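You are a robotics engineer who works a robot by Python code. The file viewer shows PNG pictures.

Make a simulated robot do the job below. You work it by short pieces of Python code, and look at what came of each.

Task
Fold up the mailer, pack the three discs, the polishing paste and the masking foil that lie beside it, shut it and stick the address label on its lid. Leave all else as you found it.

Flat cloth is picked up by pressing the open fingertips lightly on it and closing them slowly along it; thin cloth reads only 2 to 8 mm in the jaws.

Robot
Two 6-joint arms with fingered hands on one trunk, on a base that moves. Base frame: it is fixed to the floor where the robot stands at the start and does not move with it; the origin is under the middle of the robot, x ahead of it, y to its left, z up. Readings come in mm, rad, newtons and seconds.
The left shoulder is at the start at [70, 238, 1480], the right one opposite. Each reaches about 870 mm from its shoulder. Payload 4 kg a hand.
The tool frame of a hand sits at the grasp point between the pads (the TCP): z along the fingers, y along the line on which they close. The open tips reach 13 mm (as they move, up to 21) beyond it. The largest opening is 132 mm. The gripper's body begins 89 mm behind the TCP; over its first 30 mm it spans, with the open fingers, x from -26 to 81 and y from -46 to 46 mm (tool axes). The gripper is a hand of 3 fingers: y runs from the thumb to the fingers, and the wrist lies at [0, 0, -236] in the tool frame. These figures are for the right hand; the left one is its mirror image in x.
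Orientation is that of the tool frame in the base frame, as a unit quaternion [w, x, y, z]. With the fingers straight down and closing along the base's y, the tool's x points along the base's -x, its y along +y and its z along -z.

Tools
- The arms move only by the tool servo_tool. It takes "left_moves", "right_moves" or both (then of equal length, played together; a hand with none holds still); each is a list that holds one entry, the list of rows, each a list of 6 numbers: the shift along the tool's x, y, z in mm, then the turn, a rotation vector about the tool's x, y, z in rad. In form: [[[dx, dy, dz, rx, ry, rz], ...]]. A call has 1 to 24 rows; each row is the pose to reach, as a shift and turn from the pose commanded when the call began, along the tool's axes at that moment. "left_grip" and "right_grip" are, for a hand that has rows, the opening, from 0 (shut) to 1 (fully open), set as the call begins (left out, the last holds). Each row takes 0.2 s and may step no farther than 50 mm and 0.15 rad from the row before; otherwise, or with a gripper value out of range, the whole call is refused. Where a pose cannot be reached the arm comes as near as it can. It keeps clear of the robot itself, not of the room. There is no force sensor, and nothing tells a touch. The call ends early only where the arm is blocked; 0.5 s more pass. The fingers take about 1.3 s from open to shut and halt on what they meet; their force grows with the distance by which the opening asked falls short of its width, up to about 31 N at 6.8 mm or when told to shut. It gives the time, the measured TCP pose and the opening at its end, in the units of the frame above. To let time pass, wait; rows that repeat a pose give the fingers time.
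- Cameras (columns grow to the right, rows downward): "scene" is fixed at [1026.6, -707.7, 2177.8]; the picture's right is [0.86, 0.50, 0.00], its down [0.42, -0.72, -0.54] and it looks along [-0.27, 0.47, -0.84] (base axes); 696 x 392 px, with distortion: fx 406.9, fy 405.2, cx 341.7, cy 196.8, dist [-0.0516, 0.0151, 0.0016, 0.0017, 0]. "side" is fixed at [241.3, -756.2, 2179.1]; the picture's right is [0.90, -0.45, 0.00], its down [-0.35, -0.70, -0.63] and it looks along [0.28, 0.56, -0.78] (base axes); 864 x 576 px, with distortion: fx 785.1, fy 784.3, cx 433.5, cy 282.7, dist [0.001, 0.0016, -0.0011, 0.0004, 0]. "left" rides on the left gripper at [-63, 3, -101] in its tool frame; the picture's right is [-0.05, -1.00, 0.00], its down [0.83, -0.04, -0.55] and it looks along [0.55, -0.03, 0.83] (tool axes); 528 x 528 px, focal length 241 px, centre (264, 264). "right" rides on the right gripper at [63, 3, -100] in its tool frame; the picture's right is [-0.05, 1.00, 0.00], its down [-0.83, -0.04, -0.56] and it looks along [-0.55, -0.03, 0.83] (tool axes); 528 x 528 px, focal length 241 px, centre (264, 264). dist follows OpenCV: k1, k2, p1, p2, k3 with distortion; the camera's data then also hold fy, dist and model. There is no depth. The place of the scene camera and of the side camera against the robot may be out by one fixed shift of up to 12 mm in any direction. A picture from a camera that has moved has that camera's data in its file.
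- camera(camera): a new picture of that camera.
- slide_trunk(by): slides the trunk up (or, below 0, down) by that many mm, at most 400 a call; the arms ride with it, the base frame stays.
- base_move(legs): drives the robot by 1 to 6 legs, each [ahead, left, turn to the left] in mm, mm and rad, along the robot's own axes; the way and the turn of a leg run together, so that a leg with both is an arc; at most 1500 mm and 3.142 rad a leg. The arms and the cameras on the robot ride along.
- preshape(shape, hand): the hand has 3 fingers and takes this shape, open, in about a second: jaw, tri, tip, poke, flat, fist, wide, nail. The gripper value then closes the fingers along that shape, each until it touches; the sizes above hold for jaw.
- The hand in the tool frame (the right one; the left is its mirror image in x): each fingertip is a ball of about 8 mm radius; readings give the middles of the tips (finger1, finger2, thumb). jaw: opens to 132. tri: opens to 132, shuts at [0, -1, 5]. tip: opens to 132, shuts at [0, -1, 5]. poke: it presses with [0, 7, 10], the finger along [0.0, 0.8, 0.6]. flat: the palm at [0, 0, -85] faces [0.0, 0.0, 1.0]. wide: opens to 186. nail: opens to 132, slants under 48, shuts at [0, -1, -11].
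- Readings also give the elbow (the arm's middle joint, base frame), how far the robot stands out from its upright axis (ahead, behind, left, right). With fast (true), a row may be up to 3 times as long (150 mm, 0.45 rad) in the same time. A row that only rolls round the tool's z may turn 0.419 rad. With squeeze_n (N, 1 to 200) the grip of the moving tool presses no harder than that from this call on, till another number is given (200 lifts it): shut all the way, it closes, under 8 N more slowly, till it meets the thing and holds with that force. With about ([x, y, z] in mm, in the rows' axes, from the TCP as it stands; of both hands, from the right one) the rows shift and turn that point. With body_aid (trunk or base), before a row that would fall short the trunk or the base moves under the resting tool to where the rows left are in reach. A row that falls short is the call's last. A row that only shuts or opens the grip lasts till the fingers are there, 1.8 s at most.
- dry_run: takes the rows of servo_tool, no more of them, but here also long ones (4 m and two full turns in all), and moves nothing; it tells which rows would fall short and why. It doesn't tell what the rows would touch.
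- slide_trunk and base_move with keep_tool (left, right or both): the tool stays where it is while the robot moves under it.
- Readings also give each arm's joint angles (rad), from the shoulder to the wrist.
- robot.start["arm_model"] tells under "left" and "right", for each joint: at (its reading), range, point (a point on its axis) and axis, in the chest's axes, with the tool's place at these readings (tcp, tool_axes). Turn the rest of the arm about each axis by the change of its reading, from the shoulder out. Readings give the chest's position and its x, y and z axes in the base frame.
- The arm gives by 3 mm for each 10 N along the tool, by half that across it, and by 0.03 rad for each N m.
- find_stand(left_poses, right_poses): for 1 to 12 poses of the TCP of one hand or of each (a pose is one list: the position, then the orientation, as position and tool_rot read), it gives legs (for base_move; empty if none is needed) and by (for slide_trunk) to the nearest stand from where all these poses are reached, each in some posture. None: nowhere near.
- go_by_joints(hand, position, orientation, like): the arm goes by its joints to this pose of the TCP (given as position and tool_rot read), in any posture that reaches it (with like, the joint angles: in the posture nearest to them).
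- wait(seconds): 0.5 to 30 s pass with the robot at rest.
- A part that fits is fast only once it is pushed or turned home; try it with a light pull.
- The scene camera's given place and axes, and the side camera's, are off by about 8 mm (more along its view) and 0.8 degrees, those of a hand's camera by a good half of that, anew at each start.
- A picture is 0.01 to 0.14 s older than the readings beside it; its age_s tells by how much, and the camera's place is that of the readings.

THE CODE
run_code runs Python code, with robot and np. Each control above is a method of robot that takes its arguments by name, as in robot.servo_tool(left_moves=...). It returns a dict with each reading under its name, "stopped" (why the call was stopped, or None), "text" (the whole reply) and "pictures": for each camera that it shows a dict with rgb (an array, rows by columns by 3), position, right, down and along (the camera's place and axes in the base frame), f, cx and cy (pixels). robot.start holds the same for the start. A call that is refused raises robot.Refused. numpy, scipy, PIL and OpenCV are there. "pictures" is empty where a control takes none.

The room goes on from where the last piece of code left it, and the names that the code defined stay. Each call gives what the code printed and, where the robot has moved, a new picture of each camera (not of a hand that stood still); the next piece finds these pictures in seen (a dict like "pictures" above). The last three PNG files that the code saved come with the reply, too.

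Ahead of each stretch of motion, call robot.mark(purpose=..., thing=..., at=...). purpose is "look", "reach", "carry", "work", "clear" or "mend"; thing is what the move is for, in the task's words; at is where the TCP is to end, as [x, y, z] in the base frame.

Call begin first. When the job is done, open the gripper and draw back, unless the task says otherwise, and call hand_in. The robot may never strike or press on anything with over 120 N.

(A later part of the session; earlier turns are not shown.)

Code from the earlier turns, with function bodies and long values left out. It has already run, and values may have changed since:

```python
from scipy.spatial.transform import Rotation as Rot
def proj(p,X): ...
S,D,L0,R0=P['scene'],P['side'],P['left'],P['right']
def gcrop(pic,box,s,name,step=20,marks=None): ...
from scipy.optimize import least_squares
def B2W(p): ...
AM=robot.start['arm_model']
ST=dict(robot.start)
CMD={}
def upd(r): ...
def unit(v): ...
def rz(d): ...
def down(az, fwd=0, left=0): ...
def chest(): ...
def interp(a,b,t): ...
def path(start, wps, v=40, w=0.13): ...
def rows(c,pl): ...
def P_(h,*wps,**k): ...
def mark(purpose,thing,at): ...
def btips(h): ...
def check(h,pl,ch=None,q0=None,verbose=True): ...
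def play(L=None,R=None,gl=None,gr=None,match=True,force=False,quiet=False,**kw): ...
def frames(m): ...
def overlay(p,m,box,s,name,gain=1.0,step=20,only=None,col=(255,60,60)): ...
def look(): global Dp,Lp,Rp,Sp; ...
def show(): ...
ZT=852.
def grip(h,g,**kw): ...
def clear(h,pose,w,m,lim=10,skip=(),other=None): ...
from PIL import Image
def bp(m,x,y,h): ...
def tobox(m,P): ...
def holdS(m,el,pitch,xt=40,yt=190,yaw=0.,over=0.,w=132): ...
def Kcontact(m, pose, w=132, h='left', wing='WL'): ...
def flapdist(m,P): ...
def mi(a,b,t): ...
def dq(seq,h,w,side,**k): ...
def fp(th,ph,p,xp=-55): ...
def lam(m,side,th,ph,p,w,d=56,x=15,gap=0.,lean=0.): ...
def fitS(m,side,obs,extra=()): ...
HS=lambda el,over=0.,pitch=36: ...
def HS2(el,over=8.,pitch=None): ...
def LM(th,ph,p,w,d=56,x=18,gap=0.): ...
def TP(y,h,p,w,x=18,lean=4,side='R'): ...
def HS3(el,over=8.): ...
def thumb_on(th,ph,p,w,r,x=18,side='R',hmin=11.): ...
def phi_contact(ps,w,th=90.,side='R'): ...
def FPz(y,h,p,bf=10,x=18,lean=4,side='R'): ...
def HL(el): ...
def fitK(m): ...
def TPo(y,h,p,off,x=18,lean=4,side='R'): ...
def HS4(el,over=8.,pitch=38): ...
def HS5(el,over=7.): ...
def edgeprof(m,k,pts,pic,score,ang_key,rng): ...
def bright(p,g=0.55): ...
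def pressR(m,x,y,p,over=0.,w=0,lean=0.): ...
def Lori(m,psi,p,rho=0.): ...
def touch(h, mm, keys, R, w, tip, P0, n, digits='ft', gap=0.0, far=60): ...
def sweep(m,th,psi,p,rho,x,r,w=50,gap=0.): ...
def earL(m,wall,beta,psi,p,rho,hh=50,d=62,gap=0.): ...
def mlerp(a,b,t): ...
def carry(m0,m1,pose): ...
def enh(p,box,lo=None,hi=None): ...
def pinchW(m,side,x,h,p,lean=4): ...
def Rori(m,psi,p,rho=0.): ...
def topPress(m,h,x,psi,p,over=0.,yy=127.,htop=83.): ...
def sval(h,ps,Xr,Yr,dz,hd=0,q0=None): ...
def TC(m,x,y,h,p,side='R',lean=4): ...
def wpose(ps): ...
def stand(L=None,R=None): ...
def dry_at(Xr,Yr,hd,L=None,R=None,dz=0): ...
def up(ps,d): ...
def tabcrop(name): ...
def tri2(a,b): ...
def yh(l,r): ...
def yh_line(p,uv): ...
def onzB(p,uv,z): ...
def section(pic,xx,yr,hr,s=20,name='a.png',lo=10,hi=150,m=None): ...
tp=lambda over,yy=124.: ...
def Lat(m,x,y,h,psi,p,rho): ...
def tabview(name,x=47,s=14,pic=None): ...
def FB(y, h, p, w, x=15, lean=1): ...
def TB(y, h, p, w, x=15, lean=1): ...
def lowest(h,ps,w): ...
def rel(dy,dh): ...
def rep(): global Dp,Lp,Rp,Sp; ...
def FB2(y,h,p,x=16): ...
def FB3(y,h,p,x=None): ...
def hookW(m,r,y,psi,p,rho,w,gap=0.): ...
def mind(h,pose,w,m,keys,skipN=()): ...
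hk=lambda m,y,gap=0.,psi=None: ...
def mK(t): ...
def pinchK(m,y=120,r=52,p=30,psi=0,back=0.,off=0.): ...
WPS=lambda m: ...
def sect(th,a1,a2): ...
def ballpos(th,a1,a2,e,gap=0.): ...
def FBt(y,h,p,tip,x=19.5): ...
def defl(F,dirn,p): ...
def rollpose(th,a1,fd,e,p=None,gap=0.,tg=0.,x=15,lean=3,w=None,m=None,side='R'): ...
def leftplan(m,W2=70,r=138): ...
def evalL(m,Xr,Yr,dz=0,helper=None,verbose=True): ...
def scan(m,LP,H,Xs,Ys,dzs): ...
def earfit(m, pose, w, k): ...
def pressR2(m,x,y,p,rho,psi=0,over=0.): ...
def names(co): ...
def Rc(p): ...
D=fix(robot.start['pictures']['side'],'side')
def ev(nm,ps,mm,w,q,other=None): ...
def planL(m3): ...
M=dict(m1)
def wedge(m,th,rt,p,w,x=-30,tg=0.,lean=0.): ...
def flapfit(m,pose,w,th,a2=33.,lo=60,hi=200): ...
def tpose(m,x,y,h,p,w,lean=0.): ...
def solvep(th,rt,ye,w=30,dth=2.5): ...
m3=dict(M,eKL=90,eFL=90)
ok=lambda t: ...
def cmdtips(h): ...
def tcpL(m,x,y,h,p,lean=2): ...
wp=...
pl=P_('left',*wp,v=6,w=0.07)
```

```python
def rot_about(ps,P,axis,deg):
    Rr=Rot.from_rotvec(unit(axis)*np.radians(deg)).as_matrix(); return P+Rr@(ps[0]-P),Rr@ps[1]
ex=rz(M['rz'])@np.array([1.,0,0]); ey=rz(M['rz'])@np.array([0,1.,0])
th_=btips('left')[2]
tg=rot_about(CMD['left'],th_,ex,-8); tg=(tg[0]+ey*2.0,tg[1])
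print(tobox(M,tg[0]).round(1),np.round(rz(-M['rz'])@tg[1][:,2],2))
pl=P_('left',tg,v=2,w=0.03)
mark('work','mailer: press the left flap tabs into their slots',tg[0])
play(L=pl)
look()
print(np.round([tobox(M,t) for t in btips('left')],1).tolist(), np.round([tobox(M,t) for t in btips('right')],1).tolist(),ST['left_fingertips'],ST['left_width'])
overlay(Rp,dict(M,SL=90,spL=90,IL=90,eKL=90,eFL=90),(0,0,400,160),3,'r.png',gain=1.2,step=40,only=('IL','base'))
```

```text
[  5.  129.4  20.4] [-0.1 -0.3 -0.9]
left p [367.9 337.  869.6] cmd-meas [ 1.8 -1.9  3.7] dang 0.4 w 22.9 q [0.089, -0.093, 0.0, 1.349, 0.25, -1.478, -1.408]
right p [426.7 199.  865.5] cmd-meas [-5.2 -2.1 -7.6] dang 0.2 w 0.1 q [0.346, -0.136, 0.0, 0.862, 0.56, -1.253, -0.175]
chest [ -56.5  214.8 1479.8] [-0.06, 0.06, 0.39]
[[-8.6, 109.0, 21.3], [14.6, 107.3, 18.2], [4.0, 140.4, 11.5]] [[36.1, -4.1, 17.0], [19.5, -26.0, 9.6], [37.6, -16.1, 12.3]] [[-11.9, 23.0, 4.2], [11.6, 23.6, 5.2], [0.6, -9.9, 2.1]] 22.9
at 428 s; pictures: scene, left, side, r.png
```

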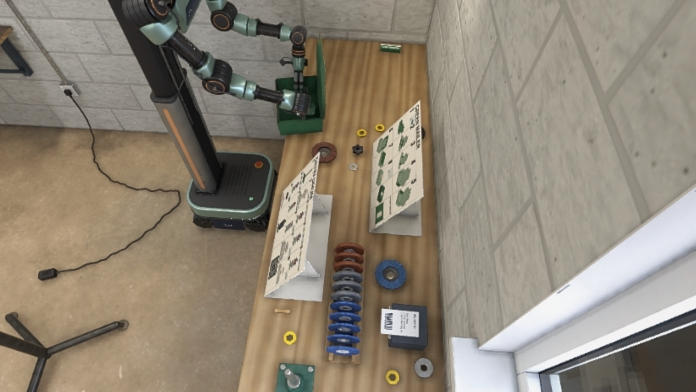

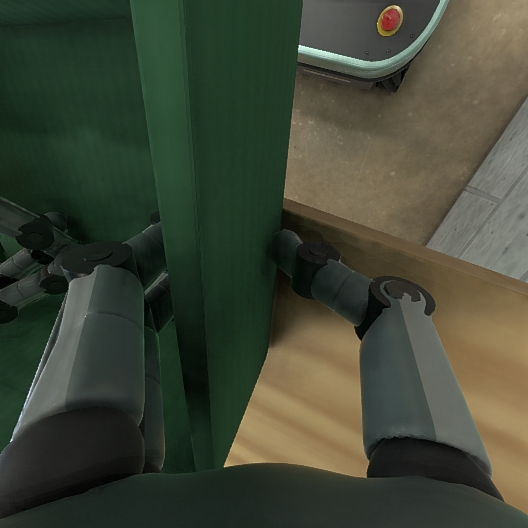

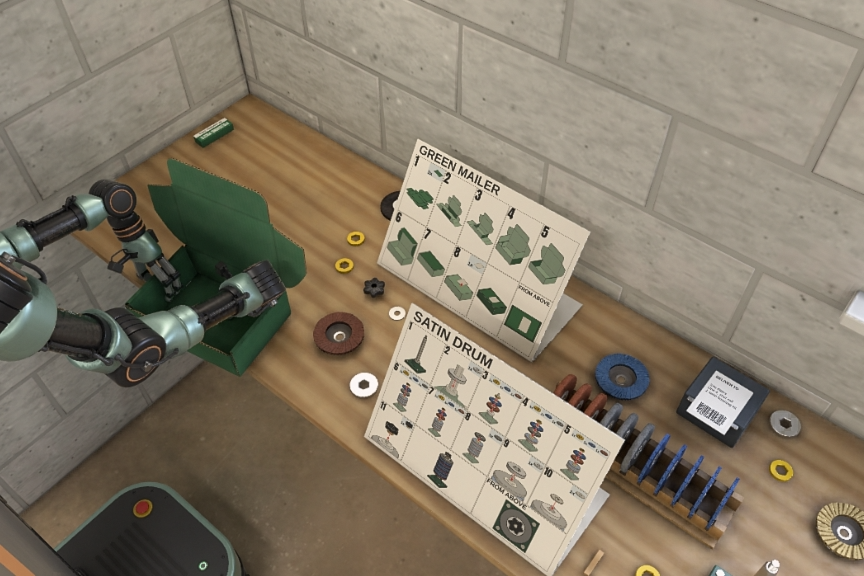

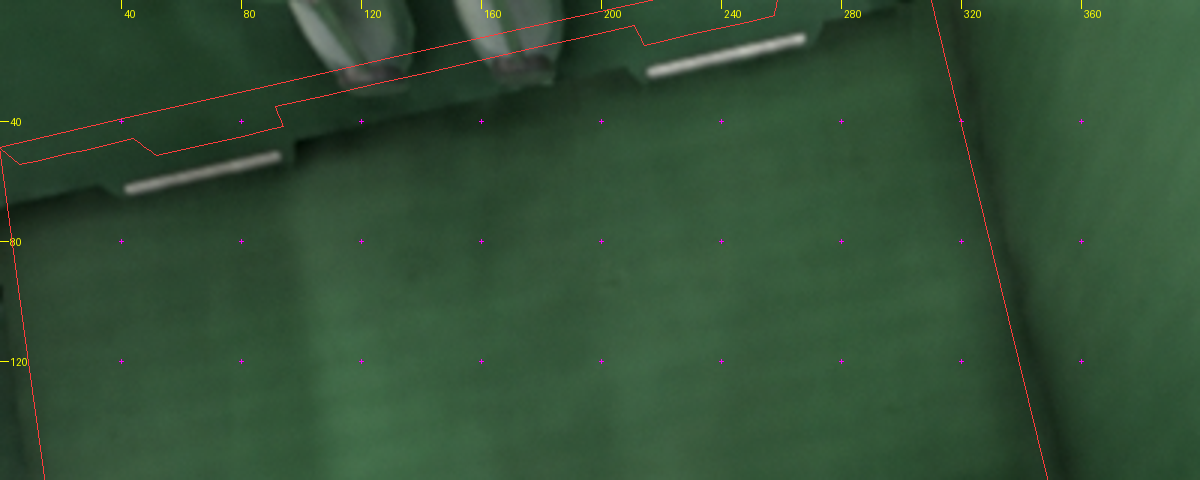

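```python
tg=(CMD['left'][0]+ey*6.0+np.array([0,0,0.5]),CMD['left'][1])
pl=P_('left',tg,v=2,w=0.03)
mark('work','mailer: press the left flap tabs into their slots',tg[0])
play(L=pl)
look()
print(np.round([tobox(M,t) for t in btips('left')],1).tolist(), np.round([tobox(M,t) for t in btips('right')],1).tolist(),ST['left_fingertips'],ST['left_width'])
overlay(Rp,dict(M,SL=90,spL=90,IL=90,eKL=90,eFL=90),(0,0,400,160),3,'r.png',gain=1.2,step=40,only=('IL','base'))
```

```text
left p [368.1 341.8 869.7] cmd-meas [ 0.4 -0.9  4.1] dang 0.3 w 14.5 q [0.084, -0.08, 0.0, 1.358, 0.262, -1.482, -1.41]
right p [426.6 197.8 865.2] cmd-meas [-5.1 -0.8 -7.3] dang 0.2 w 0.1 q [0.342, -0.136, 0.0, 0.869, 0.56, -1.255, -0.175]
chest [ -56.3  214.2 1479.8] [-0.04, 0.07, 0.39]
[[-6.7, 119.7, 20.7], [17.2, 119.1, 17.5], [4.4, 139.8, 14.5]] [[35.8, -5.3, 16.7], [19.1, -27.2, 9.2], [37.2, -17.3, 12.0]] [[-11.3, 17.1, 2.9], [12.8, 16.6, 3.6], [-0.3, -3.9, 1.1]] 14.5
at 430 s; pictures: scene, left, side, r.png
```

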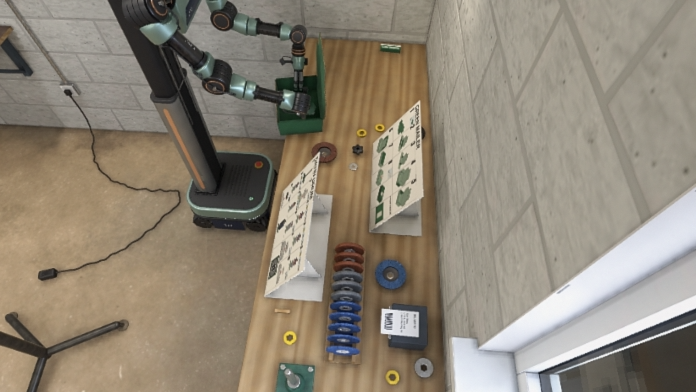

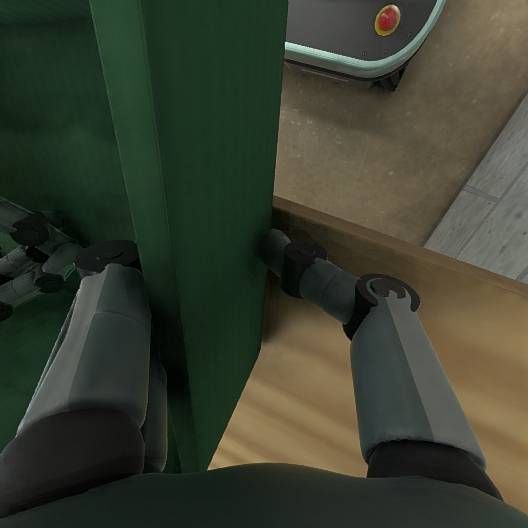

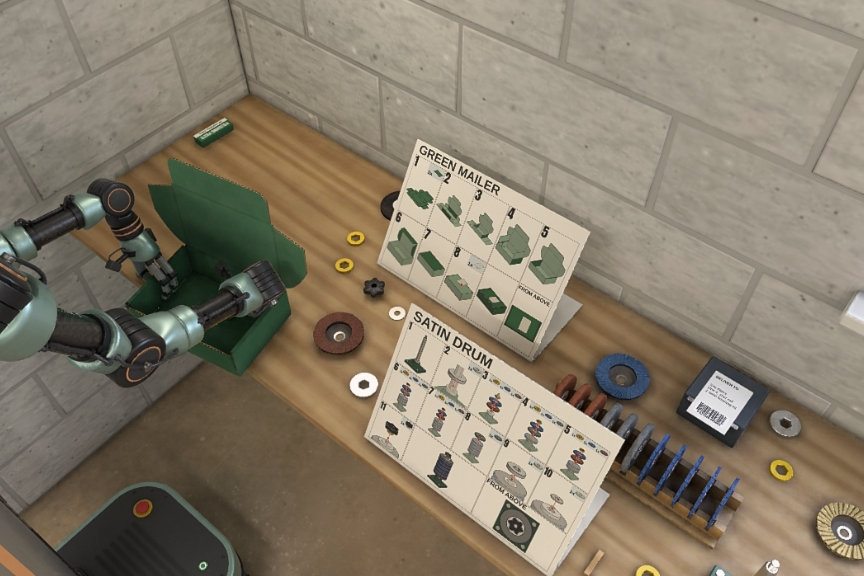

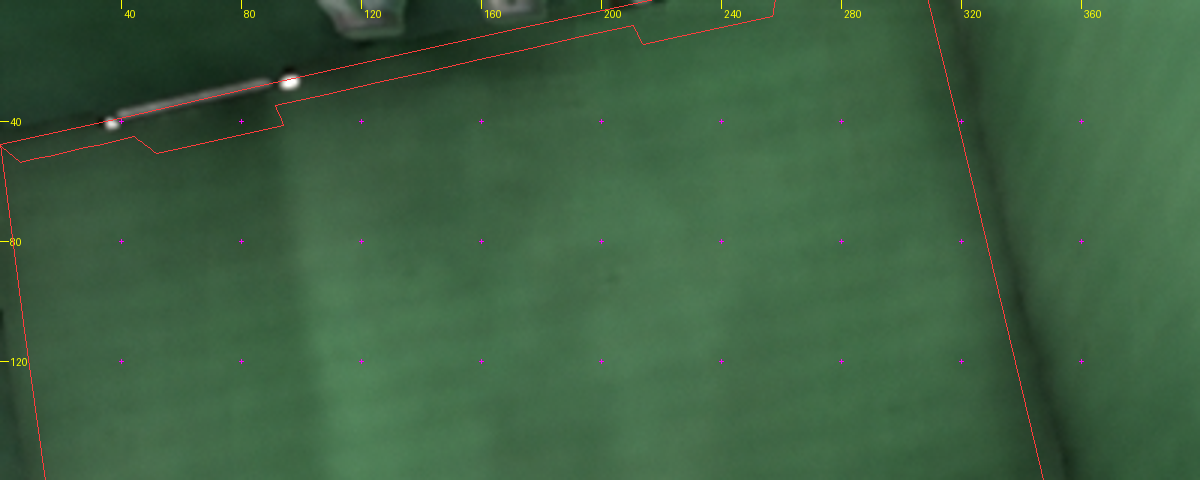

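```python
tg=rot_about(CMD['left'],btips('left')[2],ex,5); tg=(tg[0]-np.array([0,0,6.0]),tg[1])
pl=P_('left',tg,v=2.5,w=0.03)
mark('work','mailer: press the left flap tabs into their slots',tg[0])
play(L=pl)
look()
print(np.round([tobox(M,t) for t in btips('left')],1).tolist(), np.round([tobox(M,t) for t in btips('right')],1).tolist(),ST['left_fingertips'],ST['left_width'])
overlay(Rp,dict(M,SL=90,spL=90,IL=90,eKL=90,eFL=90),(0,0,300,100),4,'r.png',gain=1.4,step=40,only=('none',))
```

```text
left p [369.7 342.3 869. ] cmd-meas [-1.2 -1.9 -1.6] dang 0.4 w 12.6 q [0.101, -0.12, 0.0, 1.34, 0.143, -1.492, -1.386]
right p [425.6 197.  865.7] cmd-meas [-4.1 -0.  -7.8] dang 0.2 w 0.1 q [0.344, -0.136, 0.0, 0.866, 0.56, -1.253, -0.176]
chest [ -59.1  214.1 1479.2] [-0.02, -0.01, 0.39]
[[-5.0, 119.5, 18.6], [18.7, 119.4, 14.9], [6.1, 140.1, 14.1]] [[37.3, -6.1, 16.2], [18.0, -26.6, 8.9], [34.2, -17.3, 12.9]] [[-11.3, 17.1, 2.9], [12.6, 16.3, 4.1], [-0.3, -3.9, 1.1]] 12.6
at 431 s; pictures: scene, left, side, r.png
```

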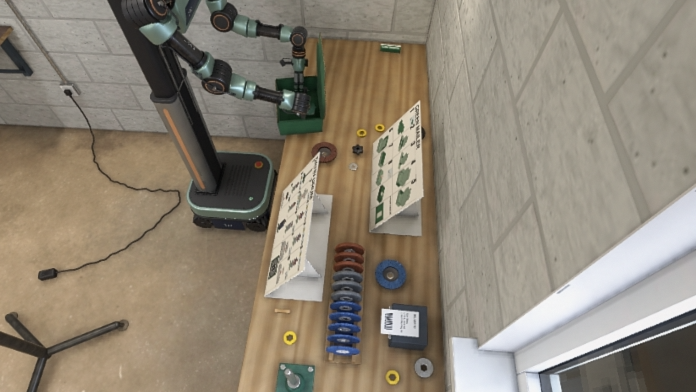

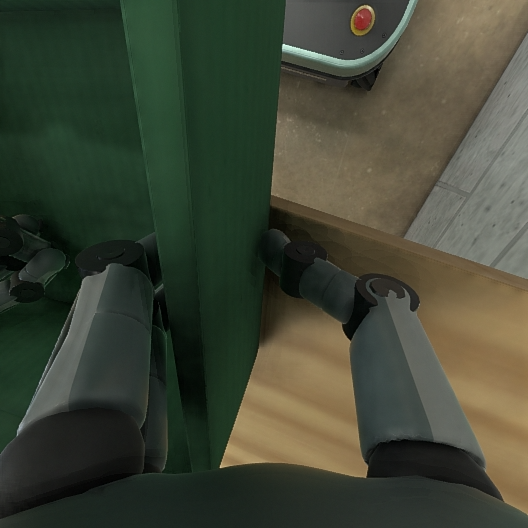

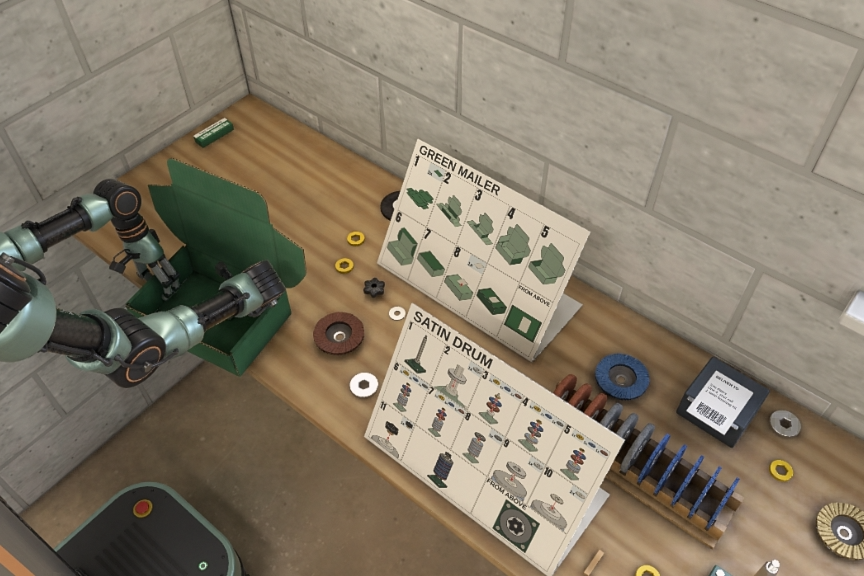

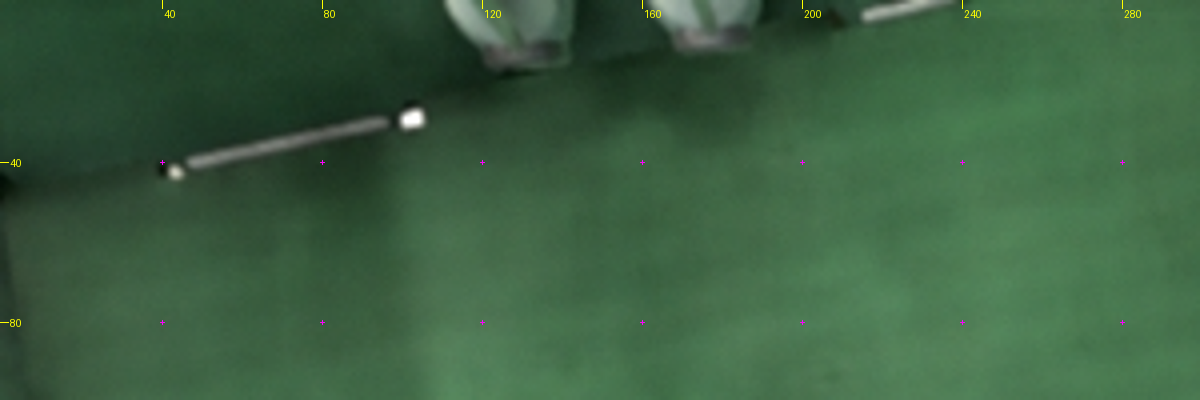

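```python
print(np.round(AM['right']['range'],2).tolist()); print(np.round(AM['left']['range'],2).tolist())
Image.fromarray(S['rgb']).resize((1392,784),Image.LANCZOS).save('s.png')
Image.fromarray(D['rgb']).resize((1296,864),Image.LANCZOS).save('d.png')
Image.fromarray(np.hstack([L0['rgb'],R0['rgb']])).resize((1584,792),Image.LANCZOS).save('l.png')
```

```text
[[-1.15, 2.97], [-0.4, 2.57], [0.0, 0.0], [0.03, 2.51], [-2.86, 2.86], [-2.01, 2.01], [-3.0, 3.0]]
[[-1.15, 2.97], [-0.4, 2.57], [0.0, 0.0], [0.03, 2.51], [-2.86, 2.86], [-2.01, 2.01], [-3.0, 3.0]]
at 431 s; pictures: s.png, d.png, l.png
```

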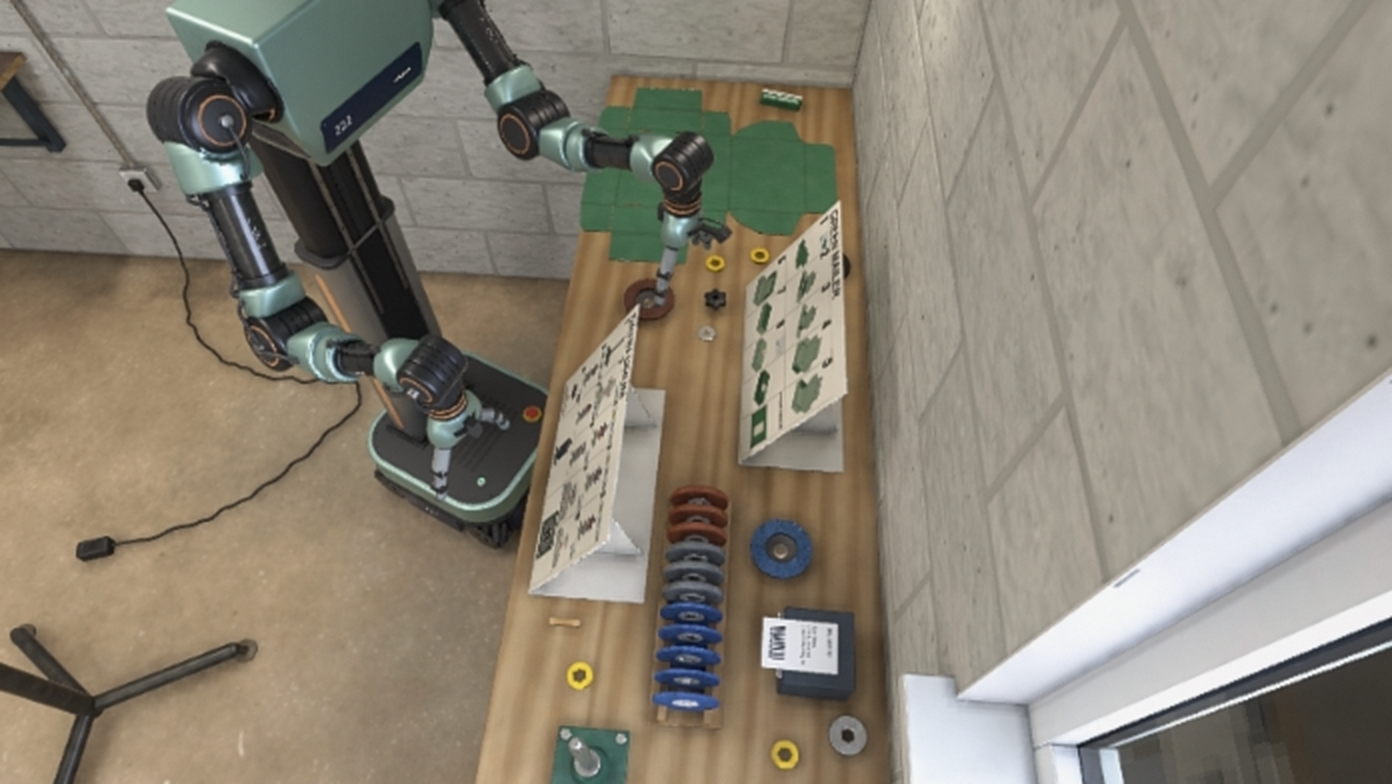

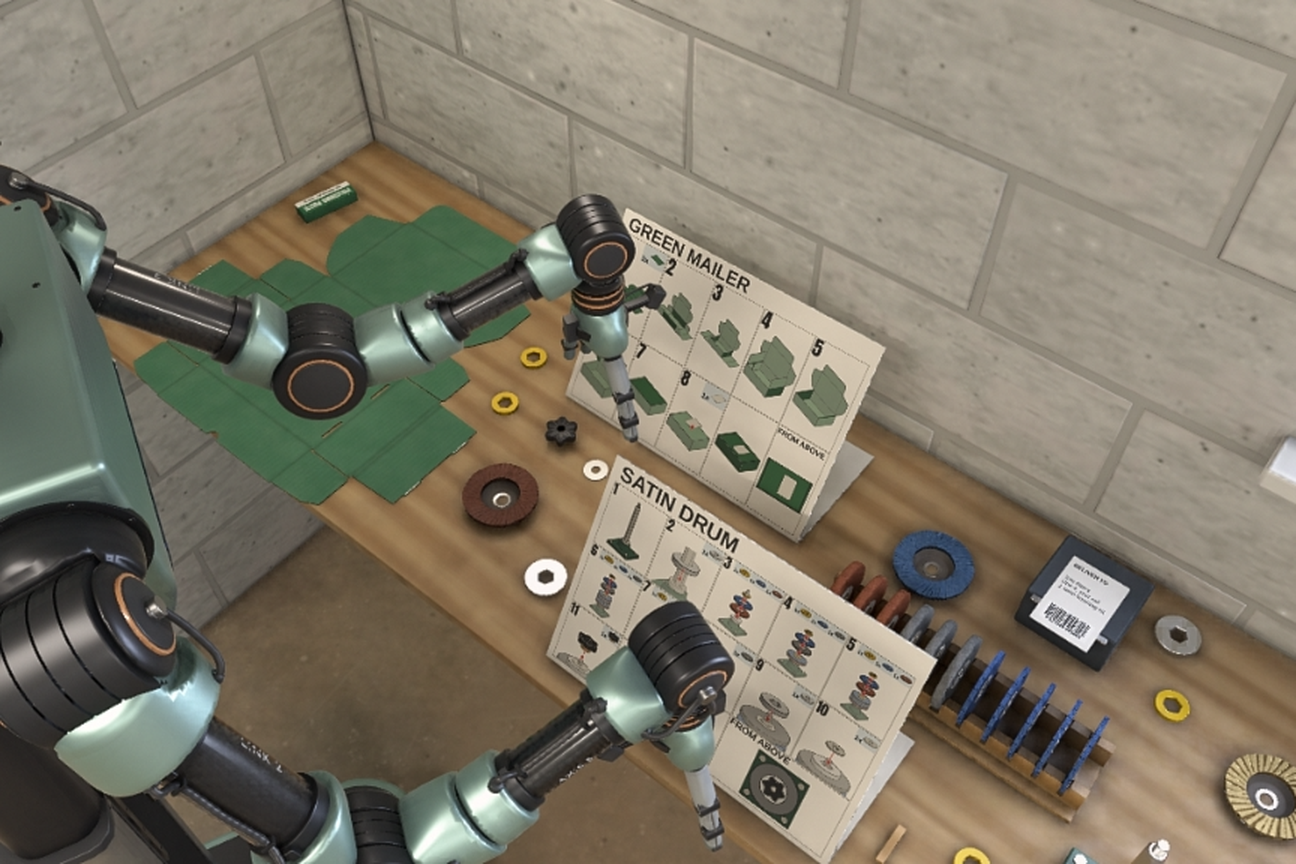

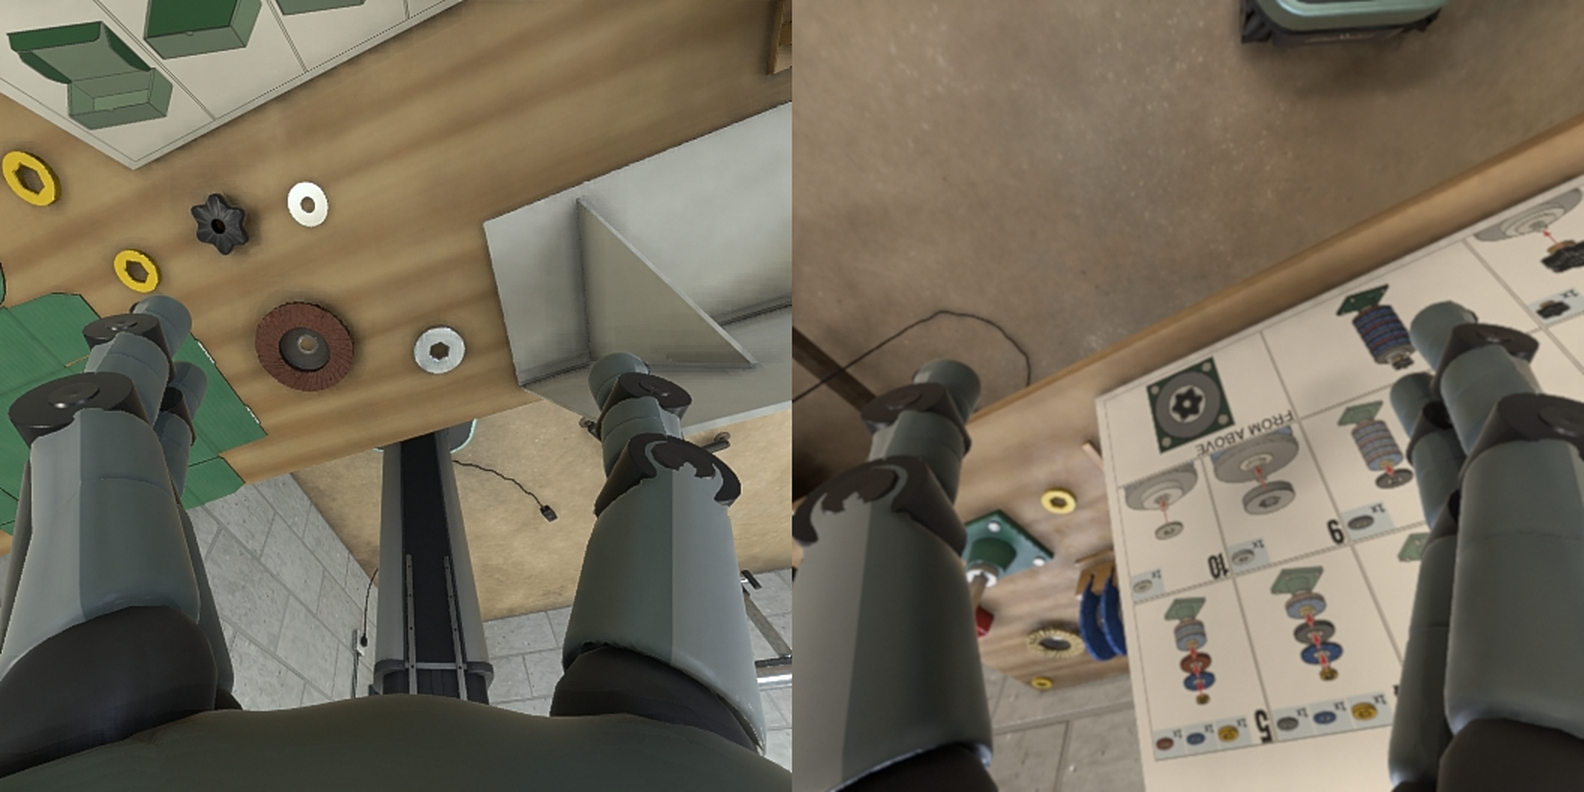

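```python
look()
gcrop(Dp,(180,105,250,160),14,'d.png',step=10)
gcrop(Sp,(370,35,410,62),24,'s.png',step=5)
gcrop(Dp,(300,300,380,370),12,'d2.png',step=10)
```

```text
at 433 s; pictures: d.png, s.png, d2.png
```

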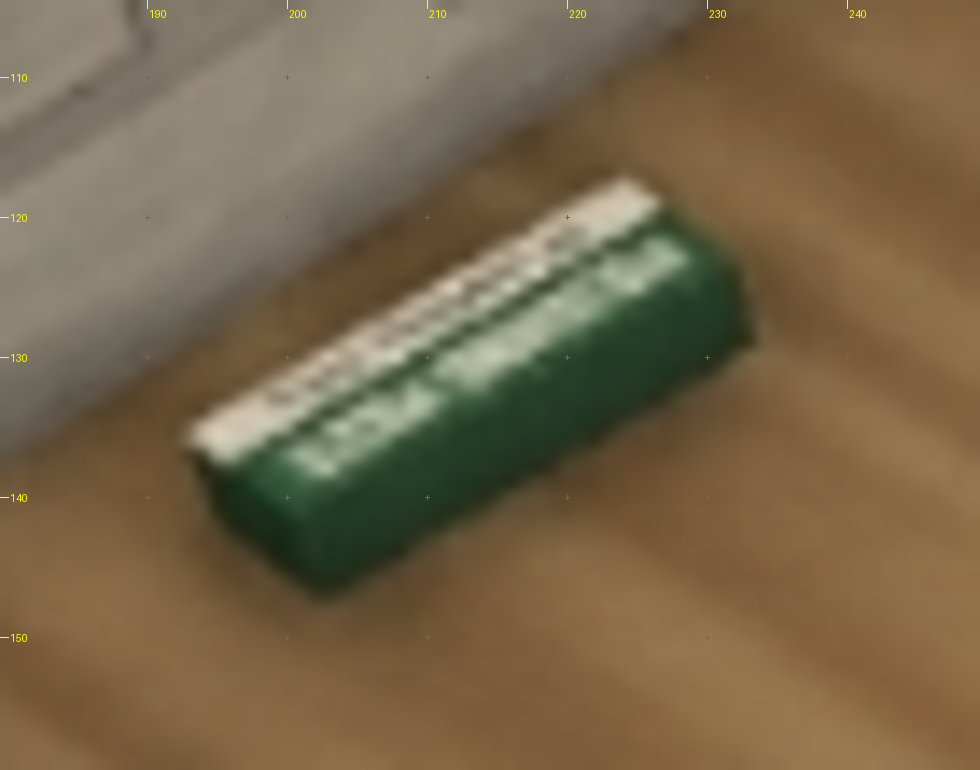

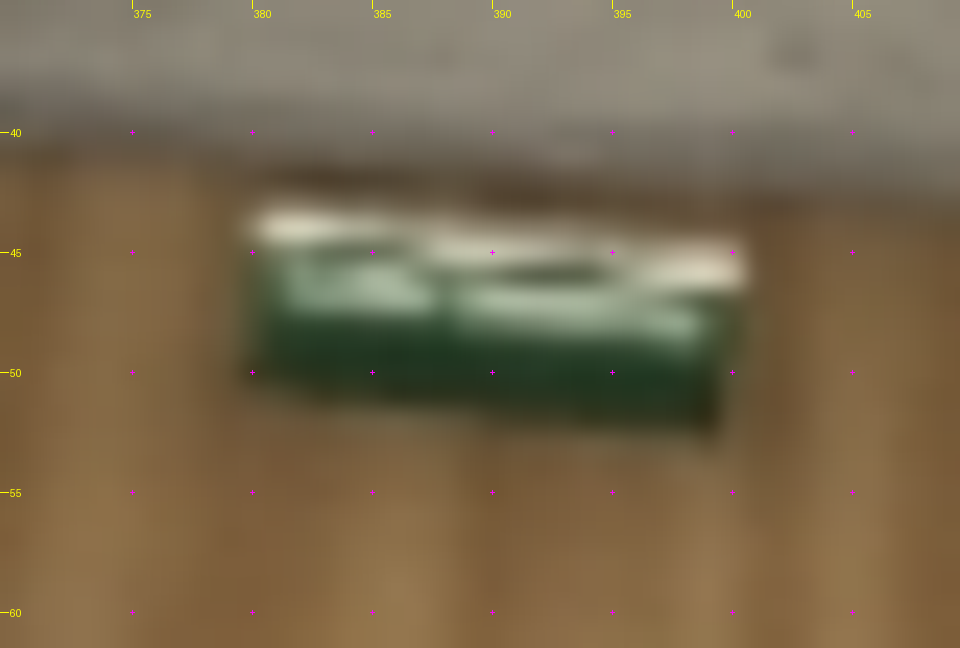

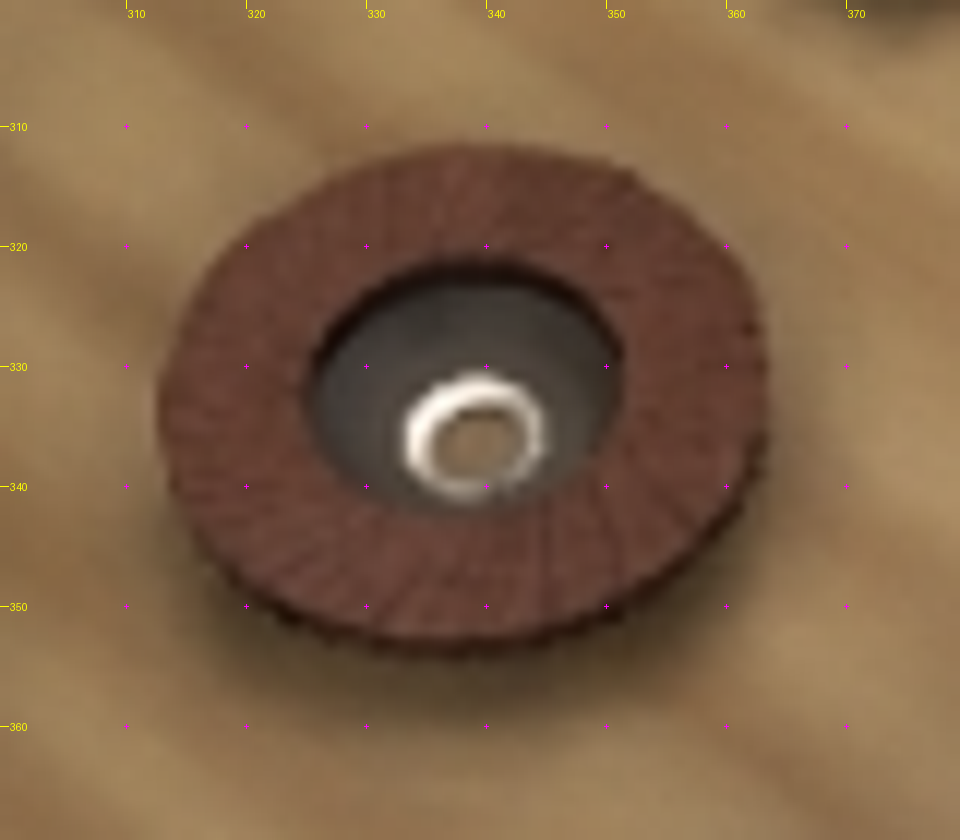

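```python
def cub(x,c):  # x=(X,Y,yaw,L,W,H), c=(sx,sy,top)
    return np.array([x[0],x[1],ZT])+rz(x[2])@np.array([c[0]*x[3]/2,c[1]*x[4]/2,c[2]*x[5]])
def fitcub(obs,x0):
    s=least_squares(lambda x:np.concatenate([proj(p,B2W(cub(x,c)))[0]-uv for p,c,uv in obs]),x0,loss='soft_l1'); print(np.round(s.x,1),np.round(s.fun,1)); return s.x
PASTE=fitcub([(Dp,(-1,1,1),(192.5,135.8)),(Dp,(1,1,1),(224,117)),(Dp,(1,-1,1),(232,123.5)),(Dp,(1,-1,0),(233.5,129)),(Dp,(-1,-1,0),(202.5,147.3)),(Dp,(-1,1,0),(195,141.3))],[790,675,0,100,40,30])
print('scene',[onzB(Sp,uv,z).round() for uv,z in (((380,43.2),ZT+PASTE[5]),((400.5,44.6),ZT+PASTE[5]),((379.6,50.5),ZT),((399.4,52.8),ZT))])
print('wall foot',[onzB(Dp,uv,ZT).round() for uv in ((181,136.5),(228,107))])
def fitcirc(p,uvs,z):
    P=np.array([onzB(p,uv,z)[:2] for uv in uvs]); s=least_squares(lambda x:np.linalg.norm(P-x[:2],axis=1)-x[2],[*P.mean(0),30]); return np.round(s.x,1),np.round(s.fun,1)
print('bore',fitcirc(Dp,[(333.3,336.5),(339,330.7),(344.8,335.5),(338.5,341)],ZT+1))
for z in (10,14,18):
    print(z,'outer',fitcirc(Dp,[(312.5,333),(319,319.5),(338,311.5),(352,314),(363.5,331),(358,344.5),(338,353),(320,347.5)],ZT+z)[0],'inner',fitcirc(Dp,[(324.8,332),(338,321),(351.5,331),(338,342.5)],ZT+z)[0])
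```

```text
[788.8 670.2  -3.7  99.3  34.4  19.2] [ 0.3 -0.2 -0.   0.5  0.1 -0.3  0.  -0.   0.1  0.1 -0.4  0.1]
scene [array([737., 688., 871.]), array([840., 687., 871.]), array([737., 655., 852.]), array([837., 647., 852.])]
wall foot [array([731., 733., 852.]), array([889., 731., 852.])]
bore (array([528.8, -27. ,  12.6]), array([-0.6,  0.6, -0.6,  0.6]))
10 outer [531.1 -23.7  53.1] inner [531.3 -23.3  27.6]
14 outer [529.2 -26.   52.9] inner [529.4 -25.6  27.6]
18 outer [527.4 -28.3  52.8] inner [527.6 -27.9  27.5]
at 433 s; pictures: none, as the robot has not moved
```

```python
M.update(SL=90,spL=90,IL=90,eKL=90,eFL=90)
def moved(ps,m,m2):
    T=frames(m2)['base']@np.linalg.inv(frames(m)['base']); return T[:3,:3]@ps[0]+T[:3,3],T[:3,:3]@ps[1]
for X in (455,462,468):
    M2=dict(M,x=X,y=262,rz=0); tgL=moved(CMD['left'],M,M2)
    print(X,ok(robot.dry_run(left_moves=[rows(CMD['left'],[tgL])])['text'])); check('left',[tgL])
M2=dict(M,x=462,y=262,rz=0)
BR=np.array([528.8,-26.5])
for az in (0,45,90,-45,-90):
    pick=(np.r_[BR,ZT+17],down(az)); 
    for yy in (-45,):
        place=(bp(M2,0,yy,19),down(az))
        for st_ in ((100,350,0),(60,350,0),(100,350,8)):
            a=sval('right',pick,st_[0],st_[1],0,st_[2]); b=sval('right',place,st_[0],st_[1],0,st_[2])
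            print(az,st_,'pick e%.0f s%.2f q7 %.2f'%(a[0],a[1],a[3][6]),'place e%.0f s%.2f q7 %.2f'%(b[0],b[1],b[3][6]),end=' | ')
        print(clear('right',pick,132,M2,lim=15),clear('right',place,120,M2,lim=10))
```

```text
455 True
left n 1 ikerr 0.0 margin 0.40 self 0.20 |j6|>1.38 jump 0.60 armYmax 525 armZmin 1041 q [0.53, -0.0, 0.0, 0.74, 0.24, -1.38, -1.65]
462 True
left n 1 ikerr 0.0 margin 0.40 self 0.22 |j6|>1.36 jump 0.67 armYmax 525 armZmin 1041 q [0.57, -0.0, 0.0, 0.67, 0.24, -1.36, -1.65]
468 True
left n 1 ikerr 0.0 margin 0.40 self 0.23 |j6|>1.33 jump 0.73 armYmax 525 armZmin 1041 q [0.6, -0.0, 0.0, 0.61, 0.25, -1.33, -1.66]
0 (100, 350, 0) pick e0 s0.48 q7 -0.08 place e0 s-0.16 q7 -0.01 | 0 (60, 350, 0) pick e0 s0.45 q7 -0.12 place e0 s-0.13 q7 0.03 | 0 (100, 350, 8) pick e0 s0.66 q7 0.06 place e0 s-0.03 q7 0.12 | ['bench:ftip 4'] ['base:ftip 5', 'bench:ftip 7']
45 (100, 350, 0) pick e0 s0.48 q7 -0.87 place e0 s-0.16 q7 -0.79 | 45 (60, 350, 0) pick e0 s0.45 q7 -0.91 place e0 s-0.13 q7 -0.76 | 45 (100, 350, 8) pick e0 s0.66 q7 -0.72 place e0 s-0.03 q7 -0.67 | ['bench:ftip 4'] ['base:ftip 5', 'bench:ftip 7']
90 (100, 350, 0) pick e0 s0.48 q7 -1.65 place e0 s-0.16 q7 -1.58 | 90 (60, 350, 0) pick e0 s0.45 q7 -1.69 place e0 s-0.13 q7 -1.54 | 90 (100, 350, 8) pick e0 s0.66 q7 -1.51 place e0 s-0.03 q7 -1.45 | ['bench:ftip 4'] ['base:ftip 5', 'eFR:ttip 8', 'eKR:ttip 8', 'IR:ttip 3', 'bench:ftip 7']
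-45 (100, 350, 0) pick e0 s0.48 q7 0.70 place e0 s-0.16 q7 0.78 | -45 (60, 350, 0) pick e0 s0.45 q7 0.66 place e0 s-0.13 q7 0.81 | -45 (100, 350, 8) pick e0 s0.66 q7 0.85 place e0 s-0.03 q7 0.90 | ['bench:ftip 4'] ['base:ftip 5', 'bench:ftip 7']
-90 (100, 350, 0) pick e0 s0.48 q7 1.49 place e0 s-0.16 q7 1.56 | -90 (60, 350, 0) pick e0 s0.45 q7 1.45 place e0 s-0.13 q7 1.60 | -90 (100, 350, 8) pick e0 s0.66 q7 1.63 place e0 s-0.03 q7 1.69 | ['bench:ftip 4'] ['base:ftip 5', 'eFR:ftip 7', 'eKR:ftip 7', 'IR:ftip 3', 'bench:ftip 7']
at 436 s; pictures: scene, side
```

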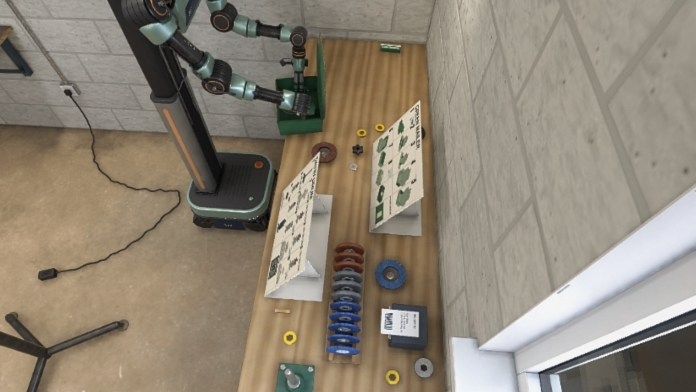

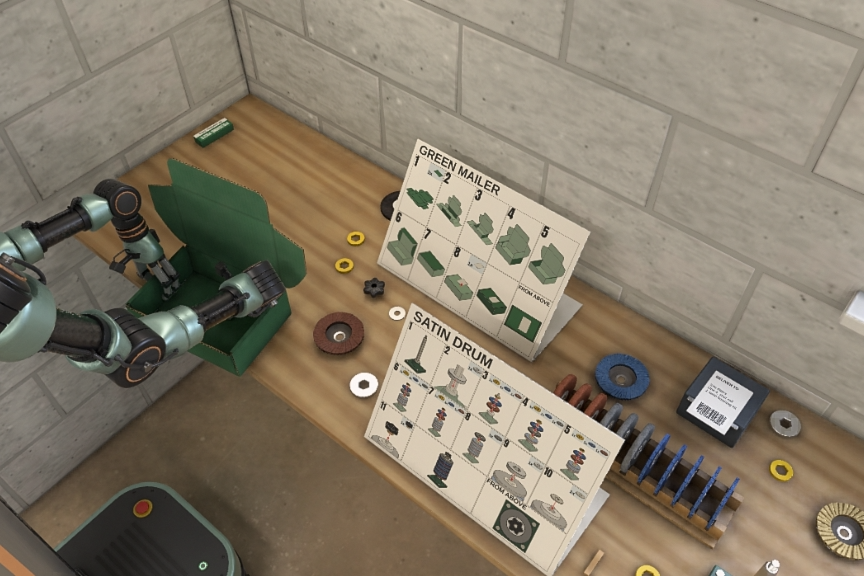

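```python
M2=dict(M,x=466,y=238,rz=0)
for az in (0,-20,-45):
    pick=(np.r_[BR,ZT+15],down(az)); place=(bp(M2,0,-56,15),down(az))
    print(az,[clear('right',(pick[0]+[0,0,dz],pick[1]),132,M2,lim=25,skip=('base',)) for dz in (0,60,120)],clear('right',place,120,M2,lim=12,skip=('base',)))
for st_ in ((100,355,0),(100,355,4),(140,355,4),(140,350,6)):
    b=sval('right',place,st_[0],st_[1],0,st_[2]); print(st_,'place e%.0f s%.2f'%b[:2],ok(dry_at(*st_,R=[(place[0]+[0,0,100],place[1]),place])))
    ch=(np.array([st_[0],st_[1],1479.]),rz(st_[2]))
    for fw,lf in ((25,12),(35,12),(35,18)):
        ps=(np.array([789,670,ZT+14.]),down(86.3,fw,lf)); e,ym,q=check('left',[ps],ch=ch,verbose=False); print('   paste',fw,lf,'e%.0f Y%.0f q3 %.2f q7 %.2f'%(e,ym,q[3],q[6]),clear('left',ps,62,M2,lim=25))
p0,R0_=CMD['right']
exitR=[(p0+[0,-8,50],R0_),(p0+[0,-45,115],R0_),(np.array([400,20,1020.]),interp((p0,R0_),(p0,down(-10)),0.6)[1]),(np.array([345,-150,1030.]),down(-14))]
pr=P_('right',*exitR,v=40); check('right',pr)
for ps in pr: print(ps[0].round(),clear('right',ps,0,M,lim=15),clear('right',ps,132,M2,lim=15))
```

```text
0 [['WR:cam 18', 'bench:ftip 2'], ['WR:cam 15'], ['WR:cam 21']] ['K:ftip 12', 'bench:ftip 3']
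-20 [['WR:cam 8', 'bench:ftip 2'], ['WR:cam -2'], ['WR:cam 6']] ['K:ftip 12', 'bench:ftip 3']
-45 [['WR:cam 23', 'bench:ftip 2'], ['WR:cam 11'], ['WR:cam 14']] ['eKR:fmid 7', 'SR:fmid 10', 'spR:fprox 9', 'IR:fmid 3', 'bench:ftip 3']
(100, 355, 0) place e0 s-0.04 False
   paste 25 12 e20 Y689 q3 0.19 q7 1.62 ['bench:ttip -7', 'roomwall:fmid 12']
   paste 35 12 e8 Y692 q3 0.19 q7 1.70 ['bench:ttip -7', 'roomwall:fmid 11']
   paste 35 18 e10 Y675 q3 0.19 q7 1.93 ['bench:ttip -8', 'roomwall:fmid 14']
(100, 355, 4) place e0 s0.03 False
   paste 25 12 e32 Y690 q3 0.19 q7 1.61 ['bench:ttip -7', 'roomwall:fmid 12']
   paste 35 12 e20 Y693 q3 0.19 q7 1.68 ['bench:ttip -7', 'roomwall:fmid 11']
   paste 35 18 e22 Y679 q3 0.19 q7 1.90 ['bench:ttip -8', 'roomwall:fmid 14']
(140, 355, 4) place e0 s0.01 False
   paste 25 12 e4 Y688 q3 0.19 q7 1.64 ['bench:ttip -7', 'roomwall:fmid 12']
   paste 35 12 e0 Y692 q3 0.52 q7 1.58 ['bench:ttip -7', 'roomwall:fmid 11']
   paste 35 18 e0 Y674 q3 0.47 q7 1.77 ['bench:ttip -8', 'roomwall:fmid 14']
(140, 350, 6) place e0 s0.03 False
   paste 25 12 e10 Y688 q3 0.19 q7 1.62 ['bench:ttip -7', 'roomwall:fmid 12']
   paste 35 12 e0 Y692 q3 0.37 q7 1.61 ['bench:ttip -7', 'roomwall:fmid 11']
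   paste 35 18 e0 Y674 q3 0.19 q7 1.95 ['bench:ttip -8', 'roomwall:fmid 14']
right n 13 ikerr 0.0 margin 0.11 self 0.02 |j6|>1.32 jump 0.15 armYmax 110 armZmin 1015 q [-0.01, 0.55, 0.0, 1.9, 0.58, -1.84, 0.43]
[422. 193. 883.] ['base:ftip 10', 'bench:ftip 12'] ['base:ftip 10', 'F:tprox -9', 'spR:fprox 9', 'IR:fprox 9', 'bench:ftip 12']
[422. 189. 908.] [] ['F:tmid 2']
[422. 170. 940.] [] []
[422. 152. 973.] [] []
[416. 119. 985.] [] []
[411.  86. 996.] [] []
[ 405.   53. 1008.] [] []
[ 400.   20. 1020.] [] []
[ 389.  -14. 1022.] [] []
[ 378.  -48. 1024.] [] []
[ 367.  -82. 1026.] [] []
[ 356. -116. 1028.] [] []
[ 345. -150. 1030.] [] []
at 439 s; pictures: scene, side
```

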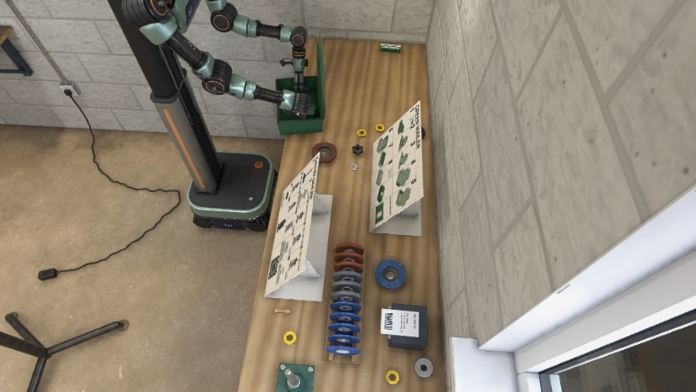

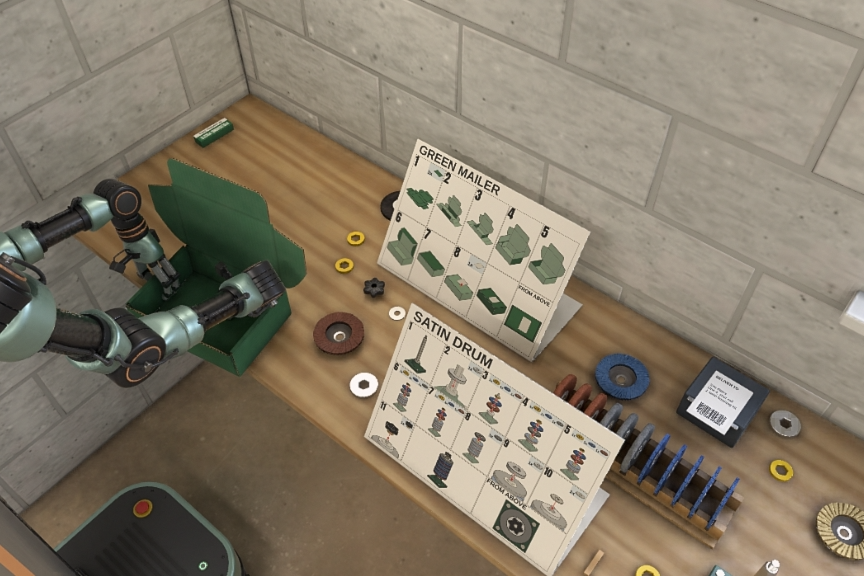

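```python
pick=(np.r_[BR,ZT+15],down(0)); place=(bp(M2,0,-56,15),down(0)); pre=(place[0]+[0,-10,85],place[1])
print(dry_at(100,355,4,R=[pick,pre,place])[:700])
for st_ in ((100,360,4,0),(100,360,6,-80),(140,360,4,-60),(60,360,4,-120),(180,360,4,0),(140,370,0,-60),(100,375,0,-80)):
    Xr,Yr,hd,dz=st_
    t='%s place s%.2f pre s%.2f dry %s %s'%(st_,sval('right',place,Xr,Yr,dz,hd)[1],sval('right',pre,Xr,Yr,dz,hd)[1],ok(dry_at(Xr,Yr,hd,R=[pick,place],dz=dz)),ok(dry_at(Xr,Yr,hd,R=[pick,pre],dz=dz)))
    ch=(np.array([Xr,Yr,1479.+dz]),rz(hd))
    for fw,lf in ((20,6),(30,6)):
        ps=(np.array([789,670,ZT+17.]),down(86.3,fw,lf)); e,ym,q=check('left',[ps],ch=ch,verbose=False); t+=' | paste%d e%.0f Y%.0f q3 %.2f'%(fw,e,ym,q[3])
    print(t)
```

```text
every row is in reach
right fingertips at the last pose, as now bent (base frame): [[263.0, 148.0, 863.0], [257.0, 121.0, 873.0], [267.0, 137.0, 868.0]]
(100, 360, 4, 0) place s0.05 pre s0.05 dry True True | paste20 e38 Y707 q3 0.19 | paste30 e23 Y710 q3 0.19
(100, 360, 6, -80) place s0.06 pre s0.08 dry True True | paste20 e7 Y708 q3 0.19 | paste30 e0 Y711 q3 0.61
(140, 360, 4, -60) place s-0.01 pre s-0.02 dry True True | paste20 e0 Y709 q3 0.72 | paste30 e0 Y711 q3 0.93
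(60, 360, 4, -120) place s0.02 pre s-0.05 dry True False | paste20 e15 Y708 q3 0.19 | paste30 e0 Y711 q3 0.47
(180, 360, 4, 0) place s0.00 pre s-0.02 dry True True | paste20 e0 Y709 q3 0.68 | paste30 e0 Y711 q3 0.87
(140, 370, 0, -60) place s-0.06 pre s-0.08 dry False False | paste20 e0 Y709 q3 0.87 | paste30 e0 Y711 q3 1.04
(100, 375, 0, -80) place s-0.02 pre s-0.03 dry True False | paste20 e0 Y709 q3 0.60 | paste30 e0 Y711 q3 0.86
at 444 s; pictures: scene, side
```

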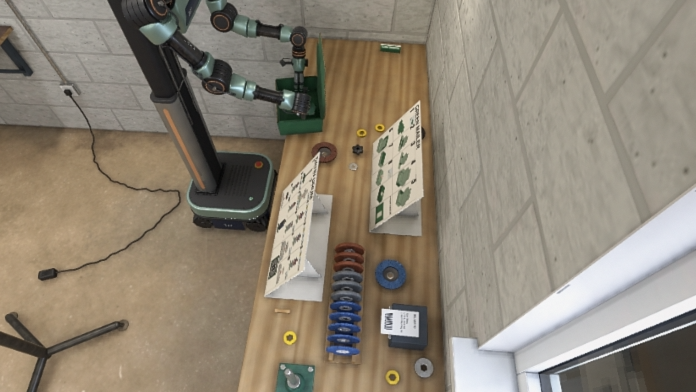

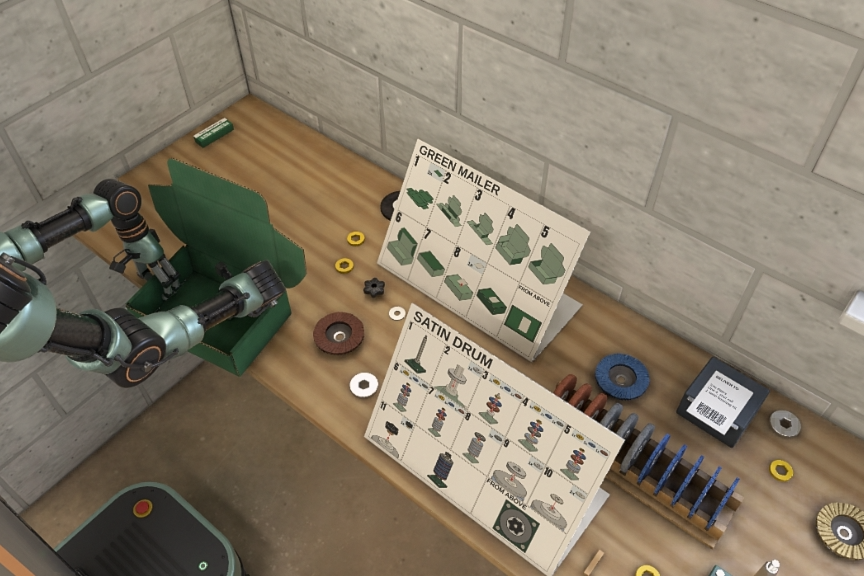

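```python
pr=P_('right',*exitR[:3],v=40)
c=CMD['left']; up_=(c[0]+[0,0,1.2],c[1]); tgL=moved(up_,M,M2)
pl=[c,c,up_]+path(up_,[tgL],v=18,w=0.04)
mark('carry','mailer: slide it back onto the bench',tgL[0])
play(L=pl,R=pr,match=False)
look()
overlay(Dp,M2,(120,110,380,370),4,'d.png',gain=1.5,step=20)
```

```text
left p [474.8 373.4 868. ] cmd-meas [-3.8 -0.5  0.6] dang 0.4 w 12.1 q [0.567, -0.042, 0.0, 0.681, 0.213, -1.356, -1.628]
right p [ 402.1   19.5 1019.5] cmd-meas [-2.1  0.5  0.5] dang 0.3 w 0.1 q [0.155, 0.066, 0.0, 1.772, 0.346, -1.901, 0.204]
chest [ -54.9  212.4 1479. ] [0.02, 0.13, 0.38]
at 447 s; pictures: scene, right, left, side, d.png
```

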